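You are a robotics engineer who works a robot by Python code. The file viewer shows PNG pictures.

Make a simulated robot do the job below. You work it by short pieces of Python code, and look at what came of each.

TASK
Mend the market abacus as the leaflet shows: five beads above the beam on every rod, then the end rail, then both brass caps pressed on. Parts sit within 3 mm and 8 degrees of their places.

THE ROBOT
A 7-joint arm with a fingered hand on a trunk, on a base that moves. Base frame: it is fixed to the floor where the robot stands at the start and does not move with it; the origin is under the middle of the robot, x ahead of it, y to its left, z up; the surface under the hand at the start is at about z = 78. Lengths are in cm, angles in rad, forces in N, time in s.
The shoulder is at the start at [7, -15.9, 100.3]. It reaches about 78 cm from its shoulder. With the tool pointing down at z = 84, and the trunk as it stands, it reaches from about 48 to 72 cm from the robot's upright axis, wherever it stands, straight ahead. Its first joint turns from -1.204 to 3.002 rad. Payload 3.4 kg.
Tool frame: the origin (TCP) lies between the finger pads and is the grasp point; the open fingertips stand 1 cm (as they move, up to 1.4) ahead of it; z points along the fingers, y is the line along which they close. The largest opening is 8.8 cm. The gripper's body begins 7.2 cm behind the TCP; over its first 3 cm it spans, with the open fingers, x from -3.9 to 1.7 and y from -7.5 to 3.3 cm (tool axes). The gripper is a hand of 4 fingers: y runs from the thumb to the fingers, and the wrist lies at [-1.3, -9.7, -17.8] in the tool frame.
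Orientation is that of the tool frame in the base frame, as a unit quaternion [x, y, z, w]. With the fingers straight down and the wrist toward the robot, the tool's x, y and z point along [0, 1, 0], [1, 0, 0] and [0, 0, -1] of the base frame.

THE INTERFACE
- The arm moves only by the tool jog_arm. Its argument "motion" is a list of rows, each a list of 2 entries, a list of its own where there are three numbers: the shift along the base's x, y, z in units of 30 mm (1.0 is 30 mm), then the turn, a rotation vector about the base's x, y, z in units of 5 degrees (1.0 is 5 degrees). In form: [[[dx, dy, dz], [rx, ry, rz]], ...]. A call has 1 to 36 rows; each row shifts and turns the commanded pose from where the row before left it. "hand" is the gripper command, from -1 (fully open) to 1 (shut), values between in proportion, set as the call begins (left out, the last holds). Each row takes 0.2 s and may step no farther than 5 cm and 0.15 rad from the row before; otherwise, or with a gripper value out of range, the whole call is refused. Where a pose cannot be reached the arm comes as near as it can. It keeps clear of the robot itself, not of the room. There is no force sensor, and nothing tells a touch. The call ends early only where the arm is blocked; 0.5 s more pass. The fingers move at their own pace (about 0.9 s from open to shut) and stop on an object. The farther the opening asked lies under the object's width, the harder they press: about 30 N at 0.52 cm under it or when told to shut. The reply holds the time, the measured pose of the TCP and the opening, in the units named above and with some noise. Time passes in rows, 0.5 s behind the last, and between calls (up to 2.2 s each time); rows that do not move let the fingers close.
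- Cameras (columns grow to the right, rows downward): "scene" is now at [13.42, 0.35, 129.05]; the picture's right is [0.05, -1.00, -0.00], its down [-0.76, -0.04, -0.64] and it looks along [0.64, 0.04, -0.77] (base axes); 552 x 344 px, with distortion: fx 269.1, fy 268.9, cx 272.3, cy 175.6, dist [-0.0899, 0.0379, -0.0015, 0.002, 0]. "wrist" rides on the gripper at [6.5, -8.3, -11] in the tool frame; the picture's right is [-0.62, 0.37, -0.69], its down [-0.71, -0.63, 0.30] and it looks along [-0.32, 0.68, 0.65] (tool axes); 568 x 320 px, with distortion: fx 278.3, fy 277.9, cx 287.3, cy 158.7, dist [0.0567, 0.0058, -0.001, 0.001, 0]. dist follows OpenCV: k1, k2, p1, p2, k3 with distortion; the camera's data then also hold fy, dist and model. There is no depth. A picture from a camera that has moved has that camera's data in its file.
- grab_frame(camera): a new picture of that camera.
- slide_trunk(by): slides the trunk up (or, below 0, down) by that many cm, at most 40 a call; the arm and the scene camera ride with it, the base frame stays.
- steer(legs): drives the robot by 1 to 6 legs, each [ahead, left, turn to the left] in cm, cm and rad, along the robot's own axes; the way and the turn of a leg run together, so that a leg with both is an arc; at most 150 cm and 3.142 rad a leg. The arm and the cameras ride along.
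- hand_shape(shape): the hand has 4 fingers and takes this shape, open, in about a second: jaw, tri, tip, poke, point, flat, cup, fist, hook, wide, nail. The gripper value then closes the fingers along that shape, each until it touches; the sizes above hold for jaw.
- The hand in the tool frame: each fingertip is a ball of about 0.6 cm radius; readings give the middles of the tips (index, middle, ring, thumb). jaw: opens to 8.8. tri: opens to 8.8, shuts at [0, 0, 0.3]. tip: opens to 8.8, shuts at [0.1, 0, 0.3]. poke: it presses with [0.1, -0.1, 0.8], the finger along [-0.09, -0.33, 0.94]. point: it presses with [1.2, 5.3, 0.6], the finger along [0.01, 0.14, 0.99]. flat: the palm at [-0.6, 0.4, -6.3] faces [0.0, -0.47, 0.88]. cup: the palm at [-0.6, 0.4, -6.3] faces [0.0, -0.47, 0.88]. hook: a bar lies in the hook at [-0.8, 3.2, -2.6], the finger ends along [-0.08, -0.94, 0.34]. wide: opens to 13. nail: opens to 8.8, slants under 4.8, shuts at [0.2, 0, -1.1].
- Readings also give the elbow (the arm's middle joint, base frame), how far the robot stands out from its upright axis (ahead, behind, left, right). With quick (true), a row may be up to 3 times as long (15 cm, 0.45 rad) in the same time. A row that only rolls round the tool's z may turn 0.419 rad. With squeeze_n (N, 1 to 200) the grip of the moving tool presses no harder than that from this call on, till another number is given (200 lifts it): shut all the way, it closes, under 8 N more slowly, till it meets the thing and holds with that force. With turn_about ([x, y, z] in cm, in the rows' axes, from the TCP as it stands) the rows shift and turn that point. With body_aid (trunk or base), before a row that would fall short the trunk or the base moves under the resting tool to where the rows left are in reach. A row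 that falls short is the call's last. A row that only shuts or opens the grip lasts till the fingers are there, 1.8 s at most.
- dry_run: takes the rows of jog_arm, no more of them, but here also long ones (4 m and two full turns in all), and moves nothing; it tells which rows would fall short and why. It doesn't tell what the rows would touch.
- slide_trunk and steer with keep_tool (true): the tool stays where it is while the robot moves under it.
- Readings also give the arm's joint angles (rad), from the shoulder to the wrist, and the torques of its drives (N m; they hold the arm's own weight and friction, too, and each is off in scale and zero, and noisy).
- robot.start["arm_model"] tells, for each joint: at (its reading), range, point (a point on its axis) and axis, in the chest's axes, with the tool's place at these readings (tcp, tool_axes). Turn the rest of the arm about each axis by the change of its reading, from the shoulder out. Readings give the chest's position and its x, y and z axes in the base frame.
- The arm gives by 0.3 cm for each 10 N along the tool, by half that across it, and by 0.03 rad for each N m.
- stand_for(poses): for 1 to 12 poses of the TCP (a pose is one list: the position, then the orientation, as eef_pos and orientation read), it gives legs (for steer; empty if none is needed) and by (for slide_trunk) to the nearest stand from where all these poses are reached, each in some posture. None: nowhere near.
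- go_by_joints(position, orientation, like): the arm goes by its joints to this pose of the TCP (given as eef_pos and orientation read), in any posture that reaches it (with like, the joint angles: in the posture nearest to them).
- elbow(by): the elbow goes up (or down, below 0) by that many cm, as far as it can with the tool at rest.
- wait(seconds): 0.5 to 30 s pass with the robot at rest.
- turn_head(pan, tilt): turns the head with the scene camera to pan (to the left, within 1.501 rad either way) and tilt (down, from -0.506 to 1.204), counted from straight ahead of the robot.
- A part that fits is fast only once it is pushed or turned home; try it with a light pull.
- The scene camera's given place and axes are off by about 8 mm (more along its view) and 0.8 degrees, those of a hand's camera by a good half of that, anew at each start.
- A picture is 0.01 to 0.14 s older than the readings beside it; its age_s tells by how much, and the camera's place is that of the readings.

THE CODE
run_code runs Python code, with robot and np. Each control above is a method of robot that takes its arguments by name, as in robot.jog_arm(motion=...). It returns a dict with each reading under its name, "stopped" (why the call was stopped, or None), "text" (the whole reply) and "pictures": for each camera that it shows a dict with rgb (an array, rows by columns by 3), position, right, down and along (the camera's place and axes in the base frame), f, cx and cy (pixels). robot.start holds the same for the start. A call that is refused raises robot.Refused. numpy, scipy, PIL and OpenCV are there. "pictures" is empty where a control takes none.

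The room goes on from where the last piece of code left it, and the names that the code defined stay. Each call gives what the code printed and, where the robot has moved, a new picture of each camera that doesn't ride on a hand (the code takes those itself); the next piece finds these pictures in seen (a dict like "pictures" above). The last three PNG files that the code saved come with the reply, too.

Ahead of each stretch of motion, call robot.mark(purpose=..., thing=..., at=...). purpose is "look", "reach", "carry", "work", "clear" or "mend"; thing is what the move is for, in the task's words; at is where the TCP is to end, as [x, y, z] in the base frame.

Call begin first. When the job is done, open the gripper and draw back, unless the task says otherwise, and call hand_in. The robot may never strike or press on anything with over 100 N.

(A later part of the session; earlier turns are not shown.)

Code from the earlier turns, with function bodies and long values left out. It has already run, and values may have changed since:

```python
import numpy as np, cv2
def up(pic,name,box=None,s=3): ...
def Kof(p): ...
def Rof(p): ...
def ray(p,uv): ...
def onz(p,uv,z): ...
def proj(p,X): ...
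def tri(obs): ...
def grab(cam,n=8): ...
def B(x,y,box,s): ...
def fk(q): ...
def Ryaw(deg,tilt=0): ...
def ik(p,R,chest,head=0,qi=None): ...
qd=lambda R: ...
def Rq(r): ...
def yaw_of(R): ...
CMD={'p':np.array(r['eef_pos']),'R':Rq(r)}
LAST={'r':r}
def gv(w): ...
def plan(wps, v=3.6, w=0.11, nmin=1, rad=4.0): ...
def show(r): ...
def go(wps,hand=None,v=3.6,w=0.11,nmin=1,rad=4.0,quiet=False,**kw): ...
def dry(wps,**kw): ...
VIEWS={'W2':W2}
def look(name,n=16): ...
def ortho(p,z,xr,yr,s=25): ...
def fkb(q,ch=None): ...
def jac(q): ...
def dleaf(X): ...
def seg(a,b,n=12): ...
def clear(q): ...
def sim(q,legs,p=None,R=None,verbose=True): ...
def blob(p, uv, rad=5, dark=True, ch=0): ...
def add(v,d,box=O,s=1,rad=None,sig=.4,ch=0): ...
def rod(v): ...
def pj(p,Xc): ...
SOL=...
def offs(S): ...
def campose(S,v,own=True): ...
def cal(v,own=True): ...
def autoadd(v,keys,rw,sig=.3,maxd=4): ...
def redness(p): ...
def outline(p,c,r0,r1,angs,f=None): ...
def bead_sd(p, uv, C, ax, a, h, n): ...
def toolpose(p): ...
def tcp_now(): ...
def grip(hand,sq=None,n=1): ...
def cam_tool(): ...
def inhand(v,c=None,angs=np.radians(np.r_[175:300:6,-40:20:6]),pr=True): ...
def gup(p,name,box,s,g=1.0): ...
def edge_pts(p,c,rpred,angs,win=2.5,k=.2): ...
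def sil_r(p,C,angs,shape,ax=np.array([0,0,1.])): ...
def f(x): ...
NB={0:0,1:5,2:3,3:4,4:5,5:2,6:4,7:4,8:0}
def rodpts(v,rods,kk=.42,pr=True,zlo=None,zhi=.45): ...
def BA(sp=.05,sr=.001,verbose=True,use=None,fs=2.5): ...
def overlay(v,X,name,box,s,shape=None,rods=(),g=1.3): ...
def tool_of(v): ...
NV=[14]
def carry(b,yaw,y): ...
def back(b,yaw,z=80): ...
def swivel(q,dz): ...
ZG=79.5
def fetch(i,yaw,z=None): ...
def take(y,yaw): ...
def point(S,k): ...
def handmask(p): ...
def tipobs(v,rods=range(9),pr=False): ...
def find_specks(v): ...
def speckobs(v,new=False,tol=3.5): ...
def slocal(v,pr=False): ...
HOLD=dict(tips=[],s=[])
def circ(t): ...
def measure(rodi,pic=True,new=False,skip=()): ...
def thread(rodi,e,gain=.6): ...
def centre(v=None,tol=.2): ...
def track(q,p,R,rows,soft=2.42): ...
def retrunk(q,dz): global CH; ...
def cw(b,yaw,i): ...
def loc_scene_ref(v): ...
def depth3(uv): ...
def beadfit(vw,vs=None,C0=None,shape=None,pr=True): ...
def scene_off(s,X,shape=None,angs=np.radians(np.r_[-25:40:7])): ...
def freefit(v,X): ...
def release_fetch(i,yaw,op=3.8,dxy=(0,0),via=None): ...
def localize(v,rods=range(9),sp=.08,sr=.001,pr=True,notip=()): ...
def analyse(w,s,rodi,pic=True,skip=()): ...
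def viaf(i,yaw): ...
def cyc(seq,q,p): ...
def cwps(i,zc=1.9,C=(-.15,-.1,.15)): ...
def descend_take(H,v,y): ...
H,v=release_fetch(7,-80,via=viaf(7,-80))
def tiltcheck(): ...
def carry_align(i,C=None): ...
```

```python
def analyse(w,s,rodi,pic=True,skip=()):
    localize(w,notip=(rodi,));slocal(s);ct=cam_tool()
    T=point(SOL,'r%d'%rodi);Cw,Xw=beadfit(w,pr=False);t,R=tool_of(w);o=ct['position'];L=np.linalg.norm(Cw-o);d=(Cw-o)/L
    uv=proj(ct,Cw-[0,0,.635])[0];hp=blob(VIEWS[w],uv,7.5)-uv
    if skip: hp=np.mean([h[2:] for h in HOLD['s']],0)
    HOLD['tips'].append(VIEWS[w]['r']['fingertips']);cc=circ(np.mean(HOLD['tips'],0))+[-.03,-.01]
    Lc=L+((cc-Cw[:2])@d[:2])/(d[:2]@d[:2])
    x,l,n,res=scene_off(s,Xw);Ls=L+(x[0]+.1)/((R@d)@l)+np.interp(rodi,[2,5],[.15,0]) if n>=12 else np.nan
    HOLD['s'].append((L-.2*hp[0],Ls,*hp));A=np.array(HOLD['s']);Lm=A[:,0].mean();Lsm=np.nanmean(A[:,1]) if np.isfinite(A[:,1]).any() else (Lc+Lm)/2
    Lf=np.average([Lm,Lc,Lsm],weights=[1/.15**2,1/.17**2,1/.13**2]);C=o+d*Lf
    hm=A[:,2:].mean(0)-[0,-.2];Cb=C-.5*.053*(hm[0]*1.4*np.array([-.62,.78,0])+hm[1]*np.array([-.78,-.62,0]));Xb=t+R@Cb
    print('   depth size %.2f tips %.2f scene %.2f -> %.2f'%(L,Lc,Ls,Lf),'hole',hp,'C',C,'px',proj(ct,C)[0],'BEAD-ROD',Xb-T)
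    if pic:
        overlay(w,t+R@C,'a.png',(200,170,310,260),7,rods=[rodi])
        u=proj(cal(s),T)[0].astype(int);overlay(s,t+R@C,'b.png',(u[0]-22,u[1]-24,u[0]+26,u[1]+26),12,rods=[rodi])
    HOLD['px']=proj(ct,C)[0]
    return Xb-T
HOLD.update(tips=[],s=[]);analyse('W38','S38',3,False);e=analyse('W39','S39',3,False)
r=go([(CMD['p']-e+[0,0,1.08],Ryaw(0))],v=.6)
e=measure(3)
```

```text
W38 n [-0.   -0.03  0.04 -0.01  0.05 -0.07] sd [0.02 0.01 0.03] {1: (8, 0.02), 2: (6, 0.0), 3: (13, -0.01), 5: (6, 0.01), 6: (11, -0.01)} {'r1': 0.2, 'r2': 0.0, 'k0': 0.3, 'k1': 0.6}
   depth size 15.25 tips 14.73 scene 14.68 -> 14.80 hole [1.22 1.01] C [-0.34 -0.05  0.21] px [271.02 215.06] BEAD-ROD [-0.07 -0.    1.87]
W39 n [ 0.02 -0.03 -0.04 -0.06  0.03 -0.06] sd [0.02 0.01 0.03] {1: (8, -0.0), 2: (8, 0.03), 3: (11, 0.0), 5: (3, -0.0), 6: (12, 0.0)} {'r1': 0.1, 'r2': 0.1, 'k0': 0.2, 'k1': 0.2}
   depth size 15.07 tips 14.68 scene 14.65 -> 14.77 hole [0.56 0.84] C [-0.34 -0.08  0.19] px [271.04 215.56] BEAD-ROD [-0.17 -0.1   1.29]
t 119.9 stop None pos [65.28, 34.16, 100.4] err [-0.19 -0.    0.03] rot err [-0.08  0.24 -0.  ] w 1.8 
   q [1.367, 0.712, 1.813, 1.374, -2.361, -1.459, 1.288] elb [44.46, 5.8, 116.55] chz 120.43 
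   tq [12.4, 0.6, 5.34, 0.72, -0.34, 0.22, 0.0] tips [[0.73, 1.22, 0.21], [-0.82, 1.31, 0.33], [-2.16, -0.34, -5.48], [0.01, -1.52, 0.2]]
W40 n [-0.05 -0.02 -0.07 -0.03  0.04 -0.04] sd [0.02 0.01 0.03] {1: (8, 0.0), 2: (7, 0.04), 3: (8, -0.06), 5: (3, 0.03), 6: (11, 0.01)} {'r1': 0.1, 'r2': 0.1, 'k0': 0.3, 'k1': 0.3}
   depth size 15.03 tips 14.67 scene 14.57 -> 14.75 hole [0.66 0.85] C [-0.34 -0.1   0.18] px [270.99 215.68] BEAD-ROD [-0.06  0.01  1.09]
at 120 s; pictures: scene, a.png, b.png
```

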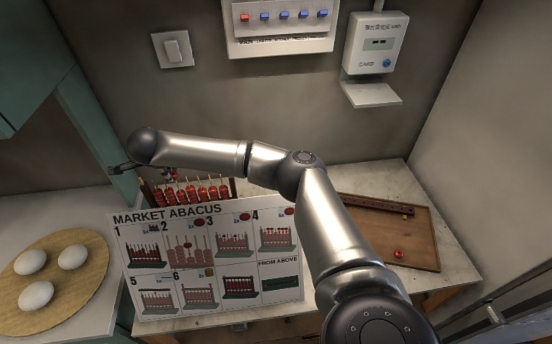

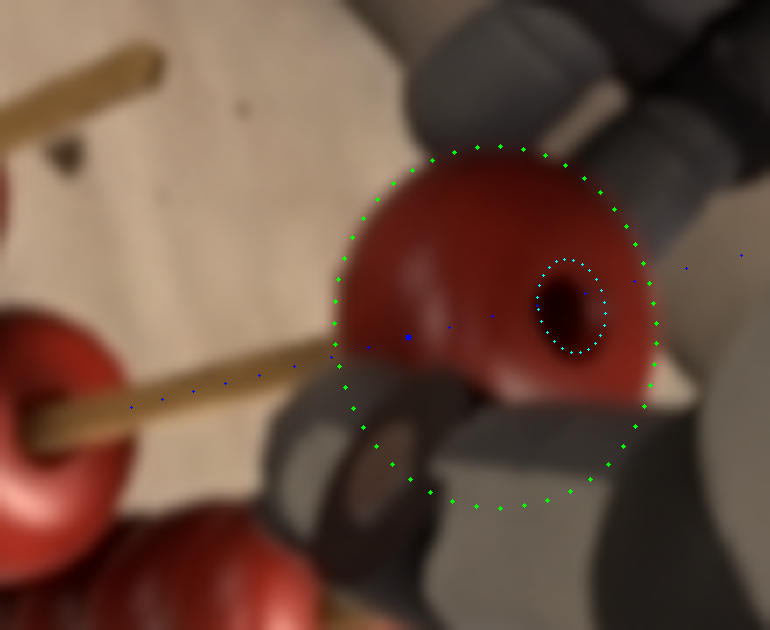

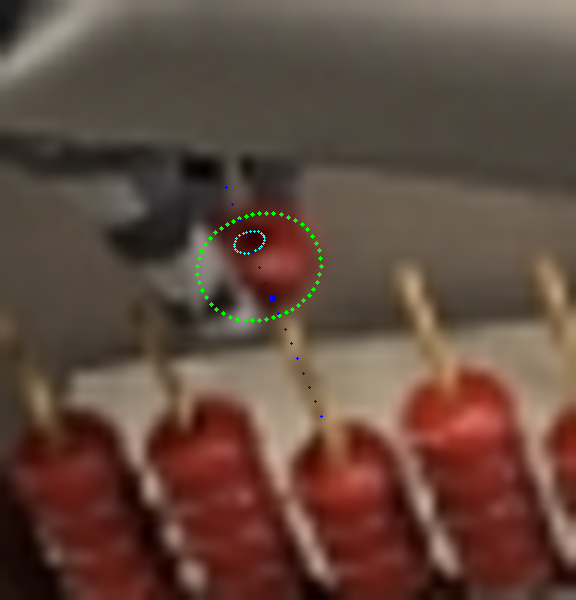

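```python
ok=thread(3,e,gain=.5);print(ok)
```

```text
t 121.1 stop None pos [65.29, 34.2, 99.79] err [-0.2   0.04  0.16] rot err [-0.08  0.08 -0.16] w 1.8 
   q [1.36, 0.712, 1.805, 1.375, -2.365, -1.449, 1.299] elb [44.6, 5.63, 116.53] chz 120.43 
   tq [12.17, 1.37, 5.39, 1.3, -0.31, 0.15, 0.01] tips [[0.71, 1.23, 0.34], [-0.82, 1.43, 0.28], [-2.16, -0.34, -5.48], [0.06, -1.51, 0.24]]
W41 n [-0.01  0.01 -0.01 -0.01  0.07 -0.03] sd [0.02 0.01 0.02] {1: (8, 0.03), 2: (8, -0.01), 3: (5, -0.03), 6: (13, 0.04)} {'r1': 0.1, 'r2': 0.0, 'k0': 0.3, 'k1': 0.6}
   depth size 15.09 tips 14.63 scene 14.71 -> 14.74 hole [0.62 0.2 ] C [-0.34 -0.04  0.13] px [272.12 214.73] BEAD-ROD [-0.07  0.01  0.45]
shift px 1.5
t 122.4 stop None pos [65.45, 34.08, 97.95] err [-0.09 -0.07  0.02] rot err [-0.08  0.08 -0.16] w 1.41 
   q [1.337, 0.709, 1.784, 1.36, -2.377, -1.41, 1.316] elb [44.21, 5.99, 115.96] chz 120.43 
   tq [12.15, 0.67, 5.26, 0.67, -0.33, 0.15, 0.0] tips [[0.72, 1.08, 0.25], [-0.7, 1.27, 0.42], [-2.16, -0.34, -5.48], [-0.1, -1.55, 0.32]]
W42 n [-0.03 -0.05 -0.06  0.03 -0.02 -0.03] sd [0.01 0.01 0.02] {1: (8, -0.02), 2: (11, 0.02), 5: (6, 0.0)} {'r1': 0.0, 'r2': 0.1, 'r5': 0.0, 'k0': 0.4, 'k1': 0.3}
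   depth size 15.06 tips 14.70 scene 14.62 -> 14.76 hole [0.76 0.73] C [-0.37 -0.13  0.2 ] px [270.78 216.67] BEAD-ROD [-0.05 -0.03 -1.39]
shift px 1.0
True
at 122 s; pictures: scene, a.png, b.png
```

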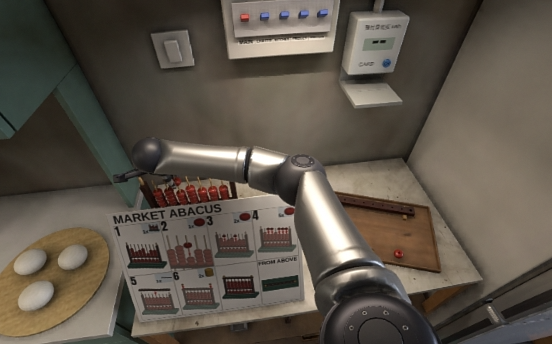

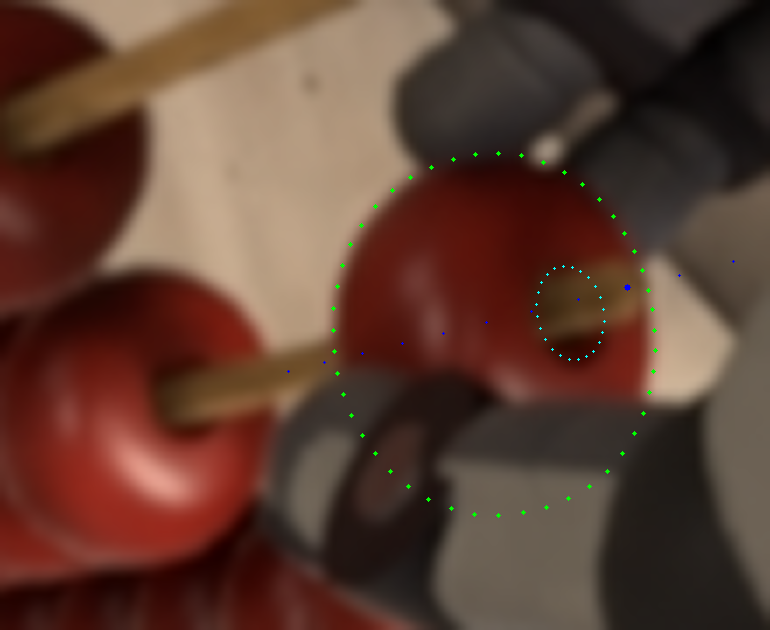

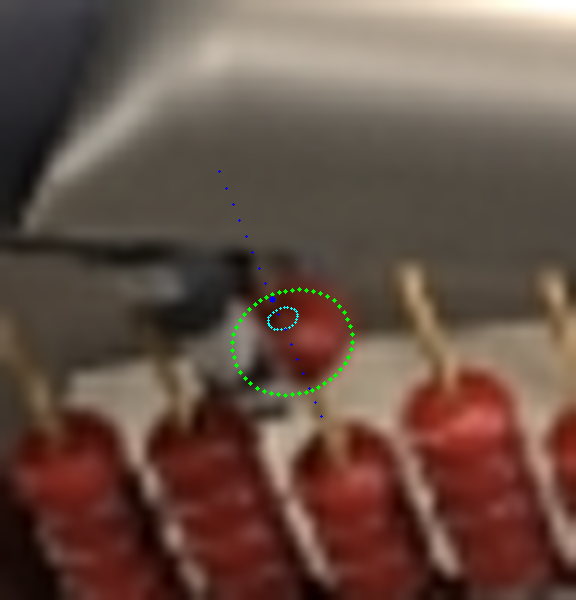

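```python
H,v=release_fetch(6,-80,dxy=(.4,0),via=viaf(6,-80))
up(grab('scene'),'b.png',(125,155,250,215),8)
```

```text
t 123.6 stop None pos [65.44, 34.05, 97.93] err [-0.1 -0.1 -0. ] rot err [-0.08  0.24 -0.16] w 3.84 
   q [1.337, 0.709, 1.784, 1.361, -2.377, -1.41, 1.316] elb [44.21, 5.99, 115.96] chz 120.43 
   tq [12.88, 1.06, 5.45, 0.95, -0.28, 0.12, -0.02] tips [[0.6, 2.53, 0.36], [-0.83, 2.45, 0.27], [-2.07, -0.55, -4.7], [0.0, -2.55, 0.19]]
  -> [ 43.67 -25.18  81.6 ] -80 q [ 1.39  2.11  0.92  1.89 -2.47 -1.11  2.3 ] elb [ 21.6  -22.55 120.62] clr [6.55 5.78 6.27 5.37 8.89] lim 0.24 err 0.00 dq 0.13
t 130.2 stop None pos [43.67, -25.1, 81.5] err [ 0.    0.08 -0.1 ] rot err [ 0.    0.   -0.02] w 3.85 
   q [1.419, 2.122, 0.904, 1.894, -2.478, -1.119, 2.283] elb [21.33, -22.39, 120.33] chz 120.14 
   tq [-1.62, 1.35, 4.16, -0.24, -0.1, -0.25, -0.06] tips [[0.6, 2.53, 0.36], [-0.83, 2.45, 0.27], [-2.07, -0.55, -4.7], [0.0, -2.55, 0.19]]
W43 bead by hole [ 43.38 -24.94  80.23] map [ 43.27 -25.18  79.6 ] tcp [ 43.4 -25.1  81.4]
at 130 s; pictures: scene, a.png, b.png
```

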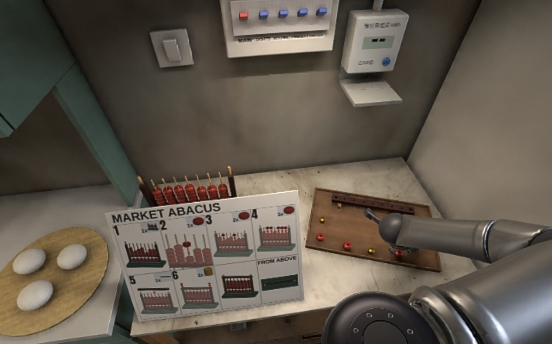

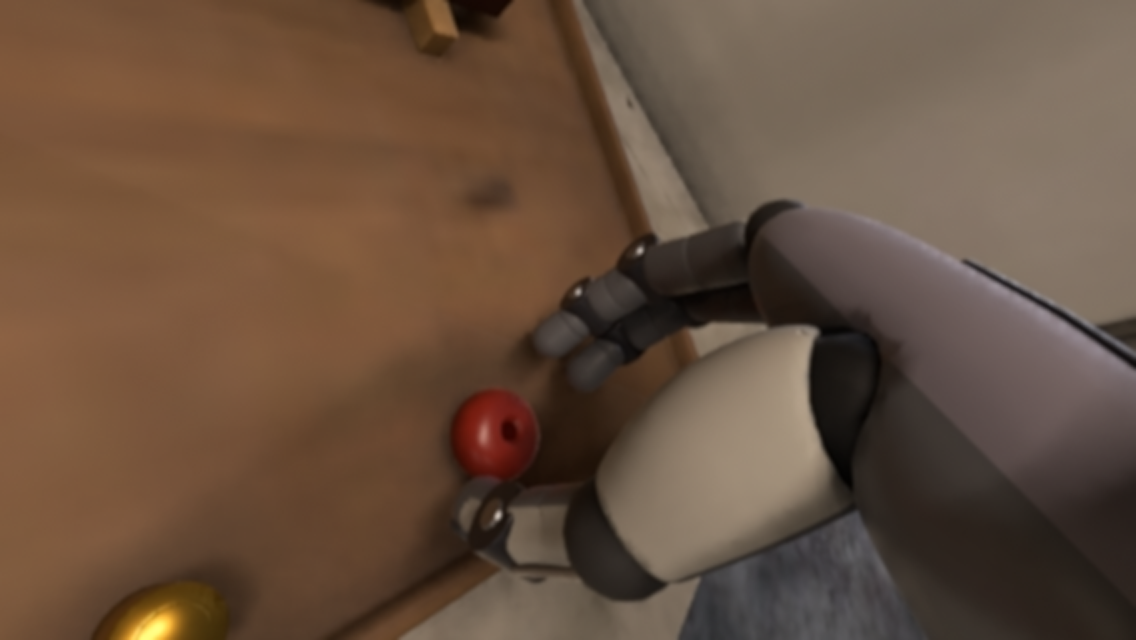

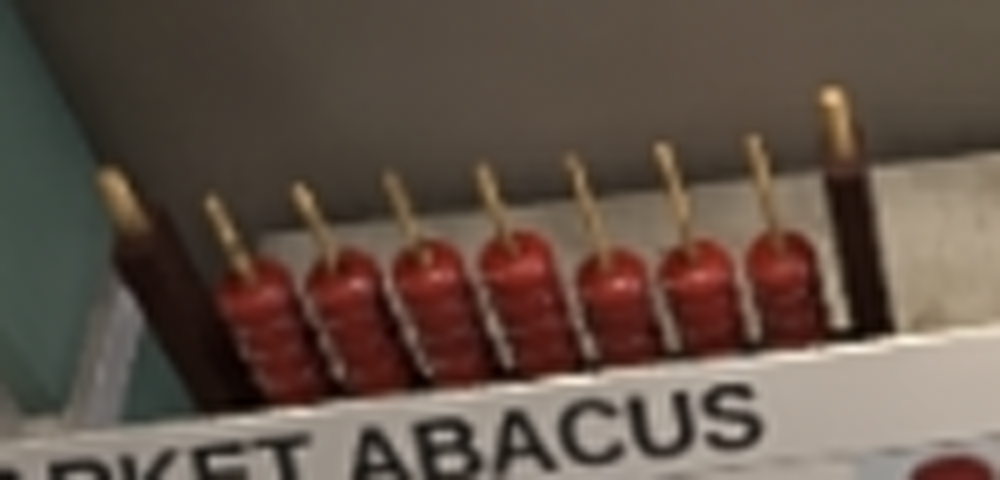

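```python
def carry_align(i,C=None):
    r=LAST['r'];assert r['width']>1.1
    if C is None:
        C,_=beadfit('W%d'%NV[0],pr=False);o=cam_tool()['position'];d=C-o;C=o+d*(.18-o[2])/d[2]
    wps=cwps(i,2.0,C);wps[-1]=(wps[-1][0]+[.12,0,0],wps[-1][1]);sim(np.array(r['joint angles']),[wps])
    r=go(wps,rad=8);print('clear',clear(np.array(r['joint angles'])))
    e=measure(i,new=True,pic=False)
    r=go([(CMD['p']-e+[0,0,1.14],Ryaw(0))],v=.6)
    return measure(i)
r=descend_take(H,v,27.7);up(VIEWS['W%d'%NV[0]],'c.png',(180,110,380,310),3)
e=carry_align(5)
```

```text
t 131.2 stop None pos [43.41, -24.88, 79.75] err [-0.18  0.1  -0.01] rot err [ 0.11  0.01 -0.02] w 3.85 
   q [1.447, 2.073, 0.827, 1.857, -2.499, -1.091, 2.339] elb [22.15, -22.07, 119.78] chz 120.15 
   tq [-1.38, 1.19, 3.57, -0.14, -0.27, -0.25, 0.02] tips [[0.6, 2.53, 0.36], [-0.83, 2.45, 0.27], [-2.07, -0.55, -4.7], [0.0, -2.55, 0.19]]
tcp [ 43.36 -24.96  79.74]
t 131.9 stop None pos [43.66, -24.83, 79.53] err [ 0.07  0.15 -0.04] rot err [ 0.    0.   -0.02] w 3.91 
   q [1.45, 2.066, 0.819, 1.848, -2.501, -1.087, 2.344] elb [22.27, -22.2, 119.31] chz 120.15 
   tq [-1.24, 0.77, 3.4, 0.1, 0.05, -0.09, -0.02] tips [[0.6, 2.53, 0.36], [-0.83, 2.45, 0.27], [-2.07, -0.55, -4.7], [0.0, -2.55, 0.19]]
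tcp [ 43.32 -24.88  79.51]
t 132.8 stop None pos [43.63, -24.79, 79.56] err [ 0.04  0.19 -0.01] rot err [ 0.11  0.01 -0.02] w 2.6 
   q [1.45, 2.066, 0.82, 1.85, -2.499, -1.086, 2.342] elb [22.27, -22.2, 119.31] chz 120.15 
   tq [-2.3, 2.21, 3.27, -0.29, -0.05, -0.28, -0.08] tips [[0.82, 1.69, 0.23], [-0.81, 1.71, 0.28], [-2.07, -0.55, -4.7], [-0.06, -2.15, 0.38]]
t 134.1 stop None pos [43.48, -25.07, 82.63] err [-0.21 -0.09  0.06] rot err [ 0.11  0.01 -0.02] w 2.04 
   q [1.403, 2.152, 0.948, 1.927, -2.47, -1.141, 2.257] elb [20.32, -22.49, 120.65] chz 120.14 
   tq [-2.68, 2.35, 4.62, 0.33, -0.17, -0.27, -0.04] tips [[0.67, 1.4, 0.23], [-0.65, 1.38, 0.33], [-2.18, -0.6, -5.12], [-0.01, -1.85, 0.24]]
W44 tool [-0.08  0.2   0.53] px [265.95 209.25] res 0.86 39
  -> [ 65.26  27.6  101.24] 0 q [ 1.34  0.93  1.85  1.57 -2.32 -1.46  1.26] elb [ 43.82  -0.46 116.6 ] clr [7.92 6.89 7.23 5.9  8.84] lim 0.25 err 0.00 dq 0.13
t 139.8 stop None pos [65.32, 27.42, 101.18] err [ 0.06 -0.18 -0.06] rot err [ 0.24 -0.08  0.  ] w 1.93 
   q [1.377, 0.951, 1.806, 1.595, -2.299, -1.45, 1.281] elb [43.66, -0.78, 117.0] chz 119.99 
   tq [11.52, 1.91, 6.14, 1.1, -0.22, 0.07, 0.02] tips [[0.7, 1.44, 0.32], [-0.65, 1.38, 0.33], [-2.1, -0.25, -5.5], [0.08, -1.73, 0.28]]
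clear [8.59 7.44 7.14 6.49 9.32]
W45 n [ 0.12  0.   -0.11 -0.05 -0.01 -0.01] sd [0.01 0.01 0.02] {2: (10, -0.07), 3: (9, 0.06), 4: (8, 0.13), 5: (17, 0.03), 6: (3, -0.61), 8: (5, 0.18)} {'r2': 0.3, 'r3': 0.1, 'r4': 0.2, 'k0': 0.2, 'k2': 0.1, 'k3': 0.1}
   depth size 14.63 tips 14.63 scene 14.47 -> 14.57 hole [-0.15 -0.18] C [ 0.18 -0.06  0.2 ] px [264.7 208.6] BEAD-ROD [-0.05 -0.18  1.96]
t 140.8 stop None pos [65.17, 27.82, 100.37] err [-0.13  0.03 -0.05] rot err [-0.16  0.16 -0.08] w 1.93 
   q [1.37, 0.939, 1.792, 1.583, -2.307, -1.442, 1.288] elb [43.8, -0.42, 117.02] chz 119.99 
   tq [10.73, 0.9, 5.81, 0.59, -0.33, 0.2, 0.0] tips [[0.7, 1.44, 0.32], [-0.65, 1.38, 0.33], [-2.1, -0.25, -5.5], [0.08, -1.73, 0.28]]
W46 n [-0.01 -0.03  0.03  0.02 -0.01  0.01] sd [0.01 0.01 0.02] {2: (10, 0.0), 3: (9, 0.03), 4: (8, 0.0), 5: (15, -0.09), 8: (5, 0.06)} {'r2': 0.1, 'r3': 0.1, 'r4': 0.0, 'k0': 0.1, 'k1': 0.3, 'k6': 0.2, 'k2': 0.1, 'k3': 0.1}
   depth size 14.58 tips 14.63 scene 14.40 -> 14.55 hole [-0.19 -0.1 ] C [ 0.18 -0.07  0.18] px [264.69 208.74] BEAD-ROD [-0.06  0.06  1.09]
at 141 s; pictures: scene, c.png, a.png, b.png
```

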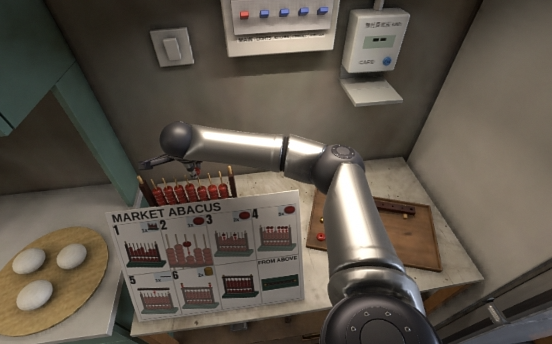

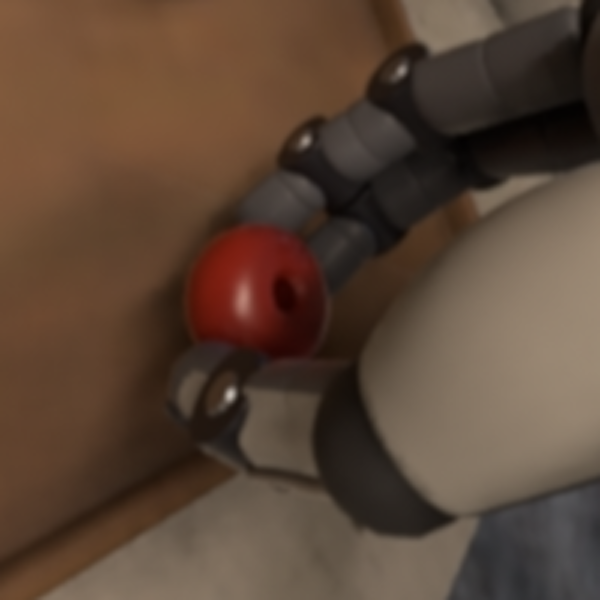

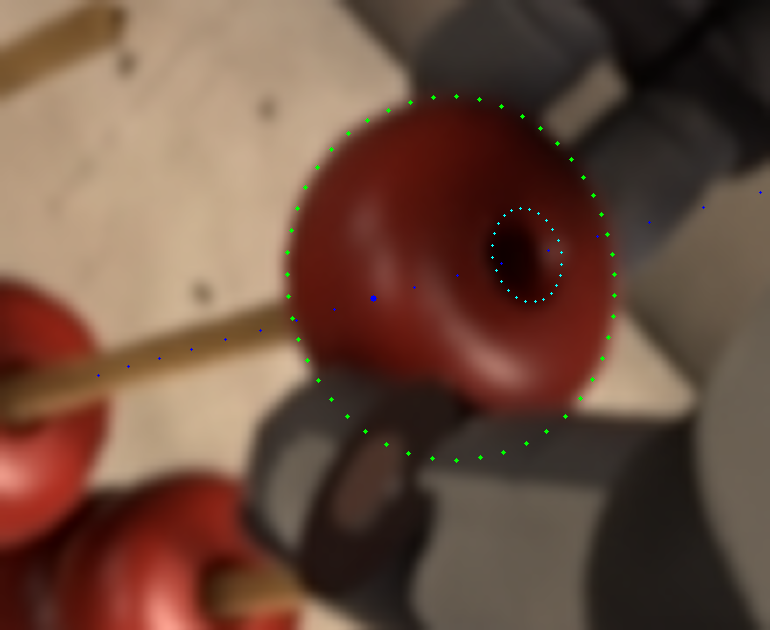

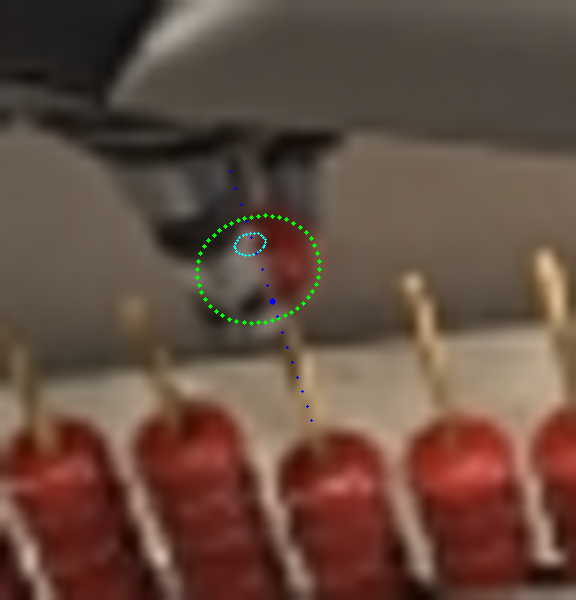

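```python
ok=thread(5,e,gain=.6);print(ok)
qn=np.array(LAST['r']['joint angles']);CH=np.array(LAST['r']['chest position'])
for dz in [0,5,8]:
    for seq in [[(0,22,6),(1,48,7)],[(1,48,6),(0,22,7)]]:
        print(dz,seq);cyc(seq,swivel(qn,dz) if dz else qn,CMD['p'])
```

```text
t 142.0 stop None pos [65.31, 27.76, 99.75] err [-0.03  0.01  0.07] rot err [-0.16  0.16 -0.08] w 1.99 
   q [1.326, 0.93, 1.829, 1.574, -2.334, -1.438, 1.281] elb [43.81, -0.41, 116.43] chz 120.21 
   tq [10.85, 0.96, 6.23, 1.28, -0.32, 0.1, 0.02] tips [[0.71, 1.44, 0.28], [-0.65, 1.38, 0.33], [-2.1, -0.25, -5.5], [-0.12, -1.71, 0.18]]
W47 n [-0.04  0.05 -0.18  0.03  0.03 -0.07] sd [0.01 0.01 0.02] {2: (10, -0.06), 3: (10, 0.06), 4: (8, 0.08), 5: (13, -0.1)} {'r2': 0.2, 'r3': 0.2, 'r4': 0.1, 'k0': 0.2, 'k1': 0.1, 'k2': 0.2, 'k3': 0.1}
   depth size 14.55 tips 14.60 scene 14.44 -> 14.54 hole [-0.3  -0.36] C [ 0.14 -0.08  0.15] px [265.47 209.3 ] BEAD-ROD [0.05 0.06 0.54]
shift px 1.0
t 143.4 stop None pos [65.27, 27.62, 97.92] err [-0.03 -0.09  0.03] rot err [-0.16  0.16 -0.  ] w 1.93 
   q [1.302, 0.93, 1.806, 1.569, -2.351, -1.401, 1.304] elb [43.94, -0.28, 115.84] chz 120.21 
   tq [10.56, 2.0, 5.59, 0.83, -0.2, 0.33, 0.05] tips [[0.71, 1.44, 0.28], [-0.65, 1.38, 0.33], [-2.1, -0.25, -5.5], [-0.12, -1.71, 0.18]]
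W48 n [-0.02 -0.   -0.   -0.01 -0.08  0.03] sd [0.01 0.01 0.02] {2: (12, 0.01), 3: (11, 0.02), 4: (8, -0.05), 5: (4, 0.04)} {'r3': 0.3, 'r4': 0.2, 'k6': 0.1, 'k3': 0.2}
   depth size 14.55 tips 14.61 scene 14.16 -> 14.51 hole [-0.21 -0.21] C [ 0.17 -0.1   0.14] px [265.21 209.17] BEAD-ROD [ 0.02  0.01 -1.3 ]
shift px 0.7
True
0 [(0, 22, 6), (1, 48, 7)]
  -> [52.34 -4.66 79.6 ] 22 q [ 1.68  1.96  0.7   1.88 -2.57 -0.3   0.9 ] elb [ 25.51 -21.28 117.07] clr [7.65 5.98 6.04 2.67 8.11] lim 0.29 err 0.00 dq 0.20
  -> [65.02 24.72 98.  ] 0 q [ 1.02  0.97  2.17  1.65 -2.46 -1.48  1.19] elb [ 42.44  -2.69 112.29] clr [6.63 2.94 5.04 2.97 8.74] lim 0.28 err 0.00 dq 0.21
  -> [ 48.16 -11.51  79.6 ] 48 q [ 1.71  2.17  0.76  1.68 -0.93 -0.47 -1.26] elb [ 20.18 -22.37 116.14] clr [6.89 3.69 5.91 5.02 8.9 ] lim 0.25 err 0.00 dq 0.26
  -> [64.95 21.73 98.  ] 0 q [ 0.81  1.    2.42  1.72 -2.51 -1.51  1.1 ] elb [ 41.04  -4.63 110.28] clr [7.6  2.04 4.98 4.12 7.63] lim 0.0 err 0.00 dq 0.30
0 [(1, 48, 6), (0, 22, 7)]
  -> [ 48.16 -11.51  79.6 ] 48 q [ 1.82  2.23  0.75  1.68 -1.1  -0.54 -1.16] elb [ 18.77 -22.19 114.34] clr [7.66 6.   6.07 5.16 8.99] lim 0.26 err 0.00 dq 0.24
  -> [65.02 24.72 98.  ] 0 q [ 1.07  0.99  2.1   1.65 -2.44 -1.46  1.21] elb [ 42.62  -2.87 113.08] clr [7.06 3.47 5.04 4.18 8.74] lim 0.29 err 0.00 dq 0.24
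  -> [52.34 -4.66 79.6 ] 22 q [ 1.55  1.91  0.78  1.88 -2.71 -0.27  1.1 ] elb [ 26.72 -20.96 118.31] clr [7.35 4.21 5.89 2.67 8.11] lim 0.15 err 0.00 dq 0.26
  -> [64.95 21.73 98.  ] 0 q [ 0.81  1.    2.42  1.72 -2.51 -1.51  1.1 ] elb [ 41.04  -4.63 110.27] clr [7.59 2.03 4.48 2.97 6.18] lim 0.0 err 0.00 dq 0.45
5 [(0, 22, 6), (1, 48, 7)]
  -> [52.34 -4.66 79.6 ] 22 q [ 2.    2.17  0.59  1.88 -2.3  -0.47  0.39] elb [ 21.21 -21.26 111.95] clr [11.67  7.67  6.04  2.67  8.11] lim 0.3 err 0.00 dq 0.16
  -> [65.02 24.72 98.  ] 0 q [ 1.58  1.04  1.42  1.65 -2.22 -1.27  1.4 ] elb [ 43.51  -3.11 119.9 ] clr [11.68  6.41  5.04  2.97  8.74] lim 0.33 err 0.00 dq 0.16
  -> [ 48.16 -11.51  79.6 ] 48 q [ 2.01  2.37  0.77  1.68 -1.35 -0.71 -1.06] elb [ 16.33 -21.12 110.42] clr [12.19  7.72  5.91  5.02  8.9 ] lim 0.17 err 0.00 dq 0.22
  -> [64.95 21.73 98.  ] 0 q [ 1.49  1.14  1.53  1.72 -2.25 -1.28  1.35] elb [ 42.5   -5.79 118.97] clr [12.59  6.32  4.98  4.12  8.67] lim 0.19 err 0.00 dq 0.21
5 [(1, 48, 6), (0, 22, 7)]
  -> [ 48.16 -11.51  79.6 ] 48 q [ 2.06  2.4   0.78  1.68 -1.41 -0.76 -1.05] elb [ 15.81 -20.69 109.35] clr [11.69  7.71  6.07  5.16  8.99] lim 0.15 err 0.00 dq 0.21
  -> [65.02 24.72 98.  ] 0 q [ 1.57  1.04  1.43  1.65 -2.22 -1.27  1.4 ] elb [ 43.51  -3.11 119.85] clr [11.64  6.41  5.04  4.18  8.74] lim 0.16 err 0.00 dq 0.20
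  -> [52.34 -4.66 79.6 ] 22 q [ 1.93  2.11  0.61  1.88 -2.34 -0.42  0.5 ] elb [ 22.31 -21.45 113.39] clr [12.14  7.68  5.89  2.67  8.11] lim 0.33 err 0.00 dq 0.16
  -> [64.95 21.73 98.  ] 0 q [ 1.48  1.14  1.55  1.72 -2.25 -1.28  1.34] elb [ 42.49  -5.8  118.84] clr [12.51  6.3   4.98  2.97  8.67] lim 0.36 err 0.00 dq 0.17
8 [(0, 22, 6), (1, 48, 7)]
  -> [52.34 -4.66 79.6 ] 22 q [ 2.24  2.4   0.61  1.88 -2.24 -0.67  0.08] elb [ 17.57 -19.17 106.28] clr [14.28  7.67  6.04  2.67  8.11] lim 0.17 err 0.00 dq 0.17
  -> [65.02 24.72 98.  ] 0 q [ 1.85  0.99  1.06  1.65 -2.11 -1.15  1.49] elb [ 43.55  -2.26 123.67] clr [14.63  6.41  5.04  2.97  8.74] lim 0.17 err 0.00 dq 0.17
  -> [ 48.16 -11.51  79.6 ] 48 q [ 2.08  2.42  0.78  1.68 -1.43 -0.78 -1.04] elb [ 15.59 -20.47 108.87] clr [15.19  7.72  5.91  5.02  8.9 ] lim 0.11 err 0.00 dq 0.19
  -> [64.95 21.73 98.  ] 0 q [ 1.61  1.14  1.38  1.72 -2.22 -1.24  1.38] elb [ 42.59  -5.64 120.29] clr [13.47  6.39  4.98  4.12  8.67] lim 0.15 err 0.00 dq 0.21
8 [(1, 48, 6), (0, 22, 7)]
  -> [ 48.16 -11.51  79.6 ] 48 q [ 2.08  2.42  0.78  1.68 -1.43 -0.78 -1.04] elb [ 15.59 -20.47 108.87] clr [14.3   7.71  6.07  5.16  8.99] lim 0.11 err 0.00 dq 0.19
  -> [65.02 24.72 98.  ] 0 q [ 1.61  1.04  1.38  1.65 -2.21 -1.25  1.41] elb [ 43.53  -3.05 120.3 ] clr [11.98  6.41  5.04  4.18  8.74] lim 0.15 err 0.00 dq 0.20
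  -> [52.34 -4.66 79.6 ] 22 q [ 1.97  2.14  0.6   1.88 -2.32 -0.45  0.45] elb [ 21.76 -21.37 112.68] clr [12.49  7.69  5.89  2.67  8.11] lim 0.32 err 0.00 dq 0.16
  -> [64.95 21.73 98.  ] 0 q [ 1.53  1.14  1.48  1.72 -2.24 -1.26  1.36] elb [ 42.54  -5.75 119.4 ] clr [12.88  6.36  4.98  2.97  8.67] lim 0.35 err 0.00 dq 0.16
at 143 s; pictures: scene, a.png, b.png
```

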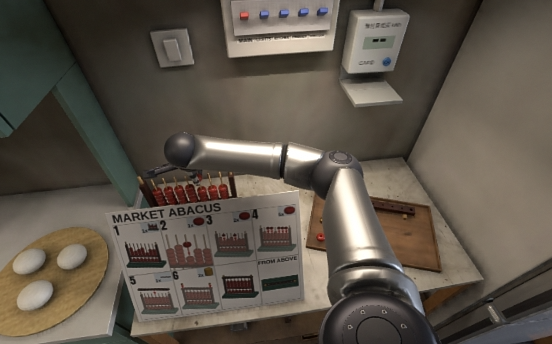

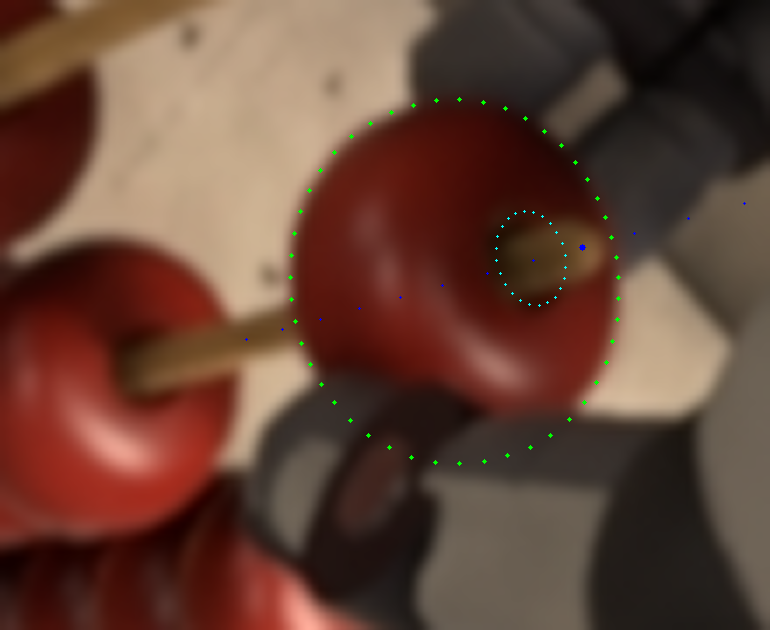

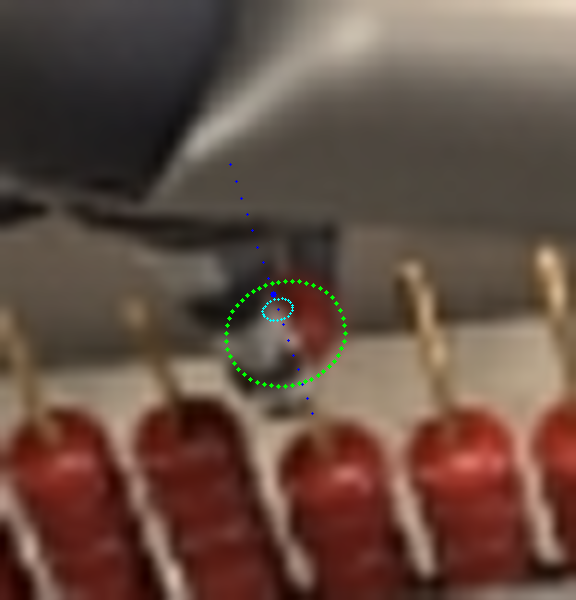

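```python
def fetch2(i,yaw,op=3.6,dxy=(0,0)):
    b=SOL['b%d'%i]+dxy
    wps=viaf(i,yaw)+[((b[0],b[1],86),Ryaw(yaw)),((b[0],b[1],81.6),Ryaw(yaw))]
    sim(np.array(LAST['r']['joint angles']),[wps])
    robot.mark(purpose='reach',thing='next bead',at=[b[0],b[1],ZG])
    r=go(wps,rad=8,hand=gv(op));NV[0]+=1;v='W%d'%NV[0];look(v,16);H=freefit(v,np.r_[SOL['b%d'%i],SOL['bz']-.635]);up(VIEWS[v],'a.png',None,2);return H,v
robot.mark(purpose='clear',thing='bead on rod 5',at=[CMD['p'][0],CMD['p'][1]-1.5,105])
r=grip(gv(3.6));p=CMD['p']
r=go([((p[0],p[1],102),Ryaw(0)),((p[0],p[1]-1.5,105),Ryaw(0))])
NV[0]+=1;look('W%d'%NV[0],16);up(VIEWS['W%d'%NV[0]],'b.png',None,2)
robot.mark(purpose='reach',thing='next bead',at=[52.3,-4.7,ZG])
r=robot.elbow(by=6);LAST['r']=r;show(r)
H,v=fetch2(0,22)
```

```text
t 144.9 stop None pos [65.28, 27.62, 97.91] err [-0.02 -0.09  0.02] rot err [-0.16  0.16 -0.08] w 3.54 
   q [1.302, 0.932, 1.806, 1.569, -2.351, -1.401, 1.304] elb [43.94, -0.28, 115.84] chz 120.21 
   tq [11.19, 1.63, 5.94, 0.95, -0.28, 0.15, 0.0] tips [[0.76, 2.38, 0.26], [-0.76, 2.35, 0.35], [-2.09, -0.67, -4.7], [0.08, -2.51, 0.29]]
t 146.1 stop None pos [65.35, 26.11, 104.98] err [ 0.05 -0.1  -0.02] rot err [-0.16  0.16 -0.  ] w 3.56 
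   q [1.398, 0.977, 1.885, 1.613, -2.271, -1.525, 1.21] elb [43.5, -1.6, 118.08] chz 120.33 
   tq [11.33, 1.87, 5.9, 1.06, -0.2, 0.08, 0.04] tips [[0.76, 2.38, 0.26], [-0.76, 2.35, 0.35], [-2.09, -0.67, -4.7], [0.08, -2.51, 0.29]]
t 147.6 stop None pos [65.3, 26.06, 104.97] err [-0.   -0.15 -0.03] rot err [-0.16  0.16 -0.08] w 3.56 
   q [1.843, 0.984, 1.299, 1.614, -2.051, -1.34, 1.335] elb [43.65, -1.94, 124.1] chz 119.92 
   tq [11.23, -2.14, 5.85, -0.74, -0.24, 0.08, -0.01] tips [[0.76, 2.38, 0.26], [-0.76, 2.35, 0.35], [-2.09, -0.67, -4.7], [0.08, -2.51, 0.29]]
  -> [52.34 -4.66 81.6 ] 22 q [ 2.05  2.26  0.67  1.93 -2.23 -0.59  0.26] elb [ 19.32 -21.08 110.66] clr [15.25  8.57  6.34  2.85  8.14] lim 0.26 err 0.00 dq 0.17
t 151.7 stop None pos [52.13, -4.84, 81.79] err [-0.21 -0.18  0.19] rot err [ 0.25 -0.03  0.17] w 3.56 
   q [2.053, 2.285, 0.681, 1.941, -2.215, -0.597, 0.229] elb [18.69, -20.79, 110.41] chz 120.34 
   tq [-0.81, -3.85, 5.1, 1.93, 0.1, 0.47, -0.04] tips [[0.76, 2.38, 0.26], [-0.76, 2.35, 0.35], [-2.09, -0.67, -4.7], [0.08, -2.51, 0.29]]
W50 bead by hole [52.33 -4.65 80.23] map [52.34 -4.66 79.6 ] tcp [52.04 -4.91 81.79]
at 152 s; pictures: scene, b.png, a.png
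```

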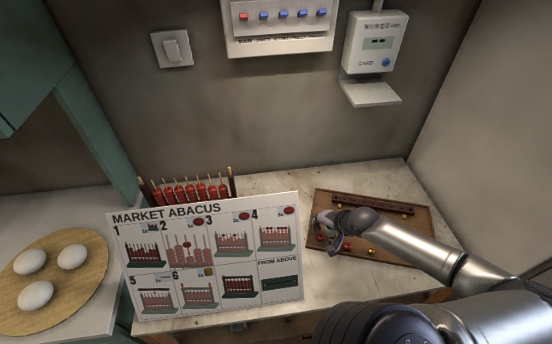

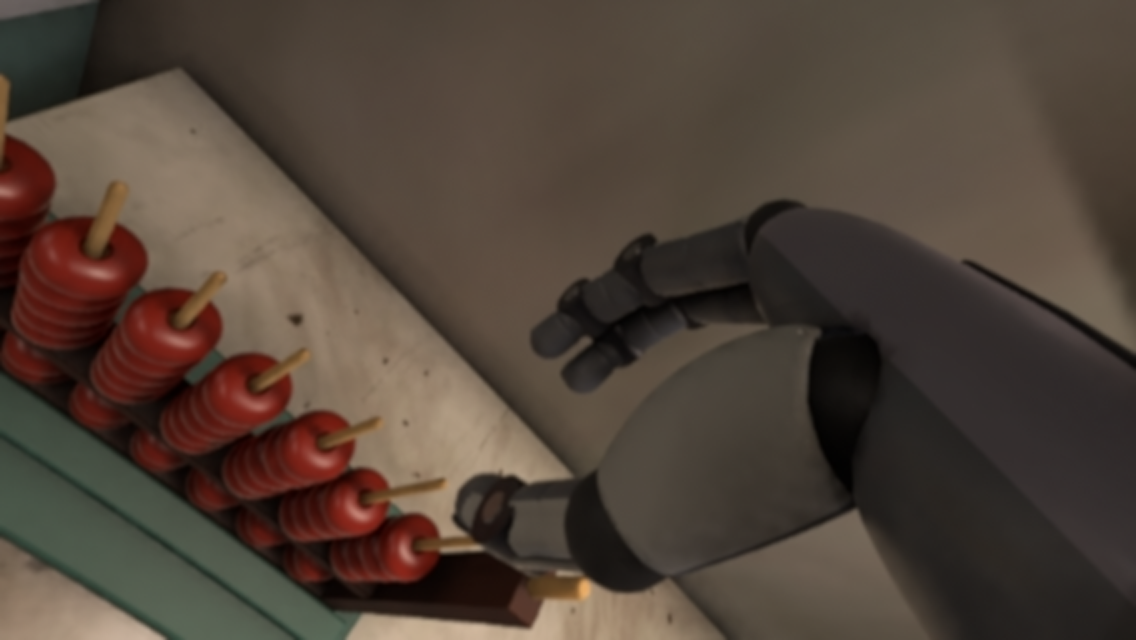

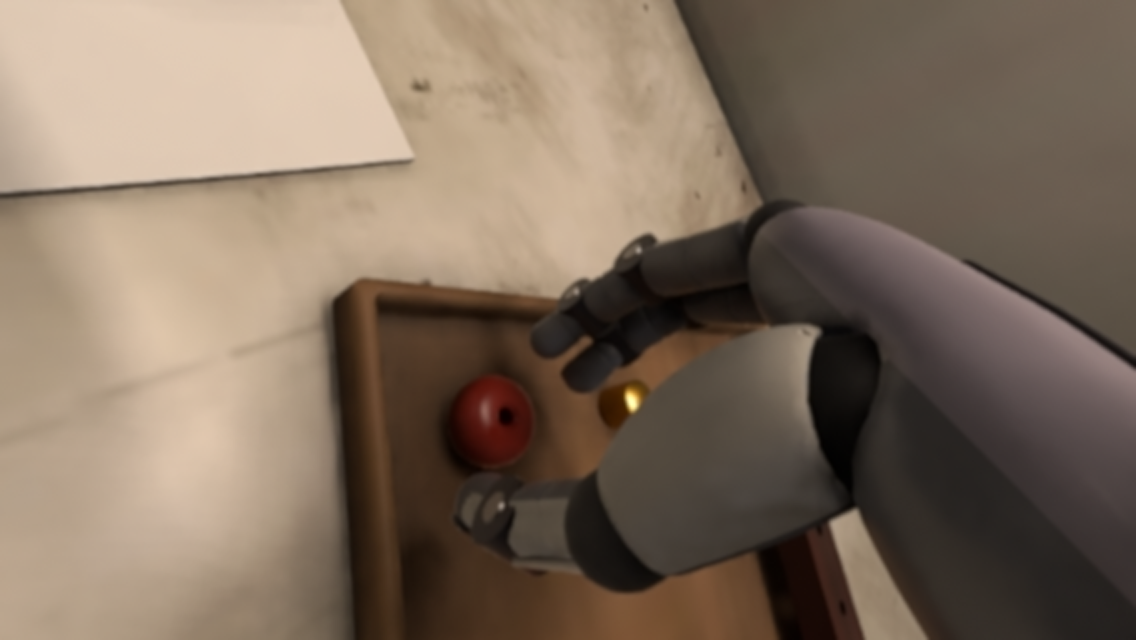

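```python
NB.update({2:5,3:5,5:5})
r=descend_take(H,v,24.7);up(VIEWS['W%d'%NV[0]],'c.png',(180,110,380,310),3)
e=carry_align(6)
```

```text
t 153.1 stop None pos [52.38, -4.48, 79.66] err [-0.22 -0.02  0.29] rot err [ 0.09 -0.06  0.17] w 3.58 
   q [2.119, 2.264, 0.581, 1.874, -2.257, -0.553, 0.25] elb [19.6, -20.46, 109.51] chz 120.35 
   tq [-0.59, -5.36, 4.21, 1.74, 0.21, 0.24, -0.04] tips [[0.76, 2.38, 0.26], [-0.76, 2.35, 0.35], [-2.09, -0.67, -4.7], [0.08, -2.51, 0.29]]
tcp [52.46 -4.76 79.63]
t 154.5 stop None pos [52.35, -4.5, 79.64] err [-0.25 -0.04  0.27] rot err [ 0.09 -0.06  0.17] w 1.92 
   q [2.119, 2.262, 0.581, 1.874, -2.255, -0.553, 0.25] elb [19.6, -20.46, 109.51] chz 120.34 
   tq [-0.53, -4.23, 4.58, 2.07, 0.04, 0.39, -0.03] tips [[0.73, 1.3, 0.26], [-0.64, 1.56, 0.28], [-2.12, -0.61, -4.83], [0.0, -1.64, 0.19]]
t 156.5 stop None pos [52.61, -4.43, 82.38] err [-0.09  0.03  0.01] rot err [ 0.25 -0.03  0.17] w 1.85 
   q [2.049, 2.262, 0.695, 1.948, -2.211, -0.613, 0.251] elb [19.53, -21.09, 110.62] chz 120.34 
   tq [-0.08, -4.82, 4.86, 1.87, 0.07, 0.52, -0.04] tips [[0.83, 1.32, 0.28], [-0.64, 1.56, 0.28], [-2.12, -0.35, -5.48], [0.0, -1.64, 0.19]]
W51 tool [-0.41  0.36  0.67] px [269.27 211.54] res 0.77 33
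W51 tool [-0.41  0.36  0.67] px [269.27 211.54] res 0.77 33
  -> [ 65.14  24.85 101.24] 0 q [ 1.77  1.03  1.27  1.66 -2.12 -1.27  1.39] elb [ 43.44  -2.95 122.75] clr [14.07  8.79  6.6   3.11  8.53] lim 0.28 err 0.00 dq 0.17
t 161.5 stop None pos [65.2, 25.18, 101.33] err [0.06 0.33 0.09] rot err [0.24 0.08 0.16] w 1.85 
   q [1.808, 1.018, 1.223, 1.653, -2.101, -1.25, 1.398] elb [43.27, -2.61, 123.17] chz 120.16 
   tq [11.16, -0.95, 6.13, -0.38, -0.18, -0.01, -0.05] tips [[0.66, 1.16, 0.3], [-0.85, 1.42, 0.28], [-2.12, -0.35, -5.48], [0.0, -1.64, 0.19]]
clear [14.45  9.6   7.19  6.48  9.43]
W52 n [ 0.06  0.06 -0.06  0.04 -0.1  -0.03] sd [0.01 0.01 0.02] {2: (8, -0.01), 3: (8, 0.0), 4: (5, -0.01), 5: (8, 0.05), 6: (14, -0.05)} {'r2': 0.3, 'r3': 0.1, 'r4': 0.2, 'r5': 0.2, 'k0': 0.1, 'k1': 0.2, 'k6': 0.1, 'k3': 0.0, 'k4': 0.1}
   depth size 14.87 tips 14.78 scene 14.61 -> 14.73 hole [ 0.12 -0.27] C [-0.24 -0.04  0.17] px [270.39 213.52] BEAD-ROD [0.04 0.   1.99]
t 162.3 stop None pos [64.94, 24.98, 100.32] err [-0.16  0.13 -0.07] rot err [0.24 0.08 0.16] w 1.85 
   q [1.796, 1.023, 1.211, 1.665, -2.117, -1.236, 1.421] elb [43.21, -2.88, 122.85] chz 120.16 
   tq [10.25, -0.82, 5.79, -0.32, -0.37, 0.15, 0.01] tips [[0.66, 1.16, 0.3], [-0.85, 1.42, 0.28], [-2.12, -0.35, -5.48], [0.0, -1.64, 0.19]]
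W53 n [0.   0.   0.01 0.04 0.01 0.08] sd [0.01 0.01 0.02] {2: (8, 0.02), 3: (8, -0.02), 4: (7, -0.01), 5: (8, -0.0), 6: (12, 0.02)} {'r3': 0.1, 'r4': 0.1, 'r5': 0.3, 'k0': 0.1, 'k1': 0.0, 'k6': 0.1, 'k4': 0.0}
   depth size 14.85 tips 14.78 scene 14.43 -> 14.69 hole [ 0.07 -0.45] C [-0.22 -0.06  0.14] px [270.42 213.6 ] BEAD-ROD [-0.24 -0.09  1.07]
at 162 s; pictures: scene, c.png, a.png, b.png
```

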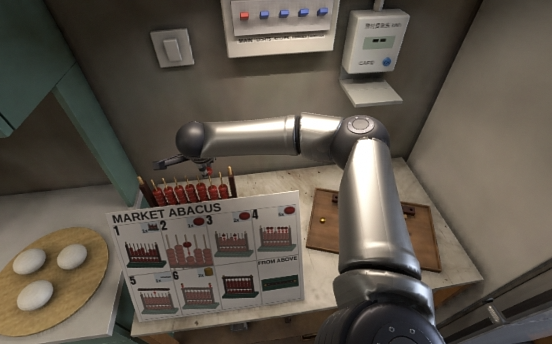

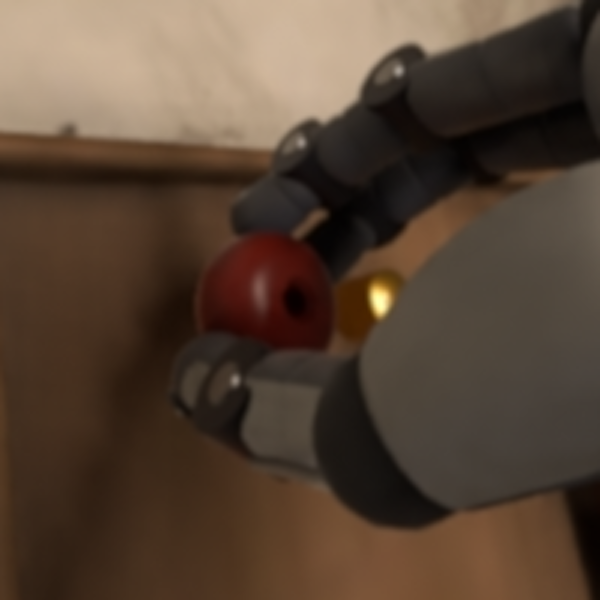

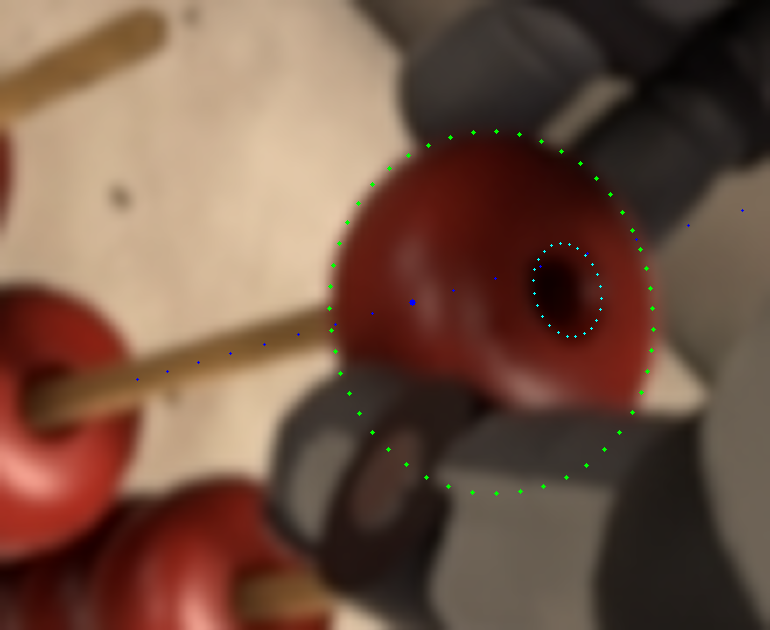

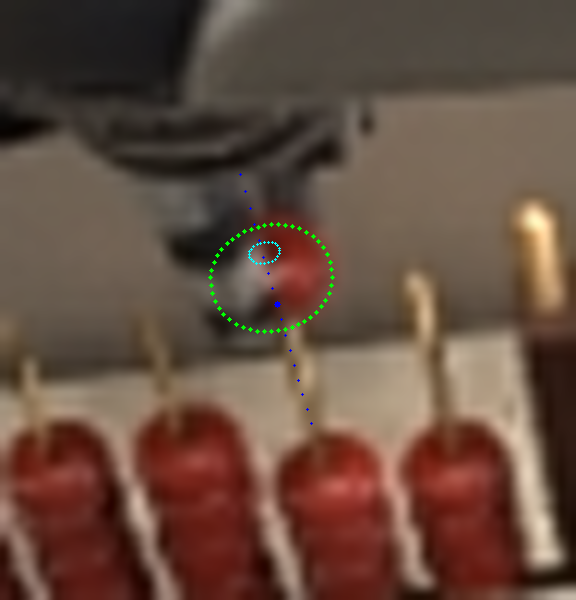

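```python
r=go([(CMD['p']-[e[0]*.95,e[1],0],Ryaw(0))],v=.6)
e=measure(6)
if np.hypot(*e[:2])<.11: ok=thread(6,e,gain=.6);print(ok)
```

```text
t 162.9 stop None pos [65.22, 24.84, 100.22] err [-0.1  -0.1  -0.17] rot err [0.24 0.08 0.16] w 1.85 
   q [1.796, 1.019, 1.211, 1.651, -2.114, -1.229, 1.41] elb [43.46, -2.72, 123.07] chz 120.16 
   tq [10.1, -1.89, 5.83, -0.84, -0.22, 0.15, -0.04] tips [[0.66, 1.16, 0.3], [-0.85, 1.42, 0.28], [-2.12, -0.35, -5.48], [0.0, -1.64, 0.19]]
W54 n [-0.02  0.04 -0.09 -0.09 -0.02  0.46] sd [0.01 0.01 0.02] {2: (8, 0.05), 3: (8, 0.13), 4: (7, -0.05), 5: (8, -0.14), 6: (11, -0.37), 8: (4, 1.43)} {'r3': 0.2, 'r4': 0.2, 'r5': 0.3, 'k0': 0.6, 'k1': 0.4, 'k3': 0.2, 'k4': 0.3}
   depth size 14.89 tips 14.78 scene 14.49 -> 14.69 hole [ 0.12 -0.22] C [-0.22 -0.06  0.14] px [270.41 213.48] BEAD-ROD [ 0.12 -0.16  1.04]
at 163 s; pictures: scene, a.png, b.png
```

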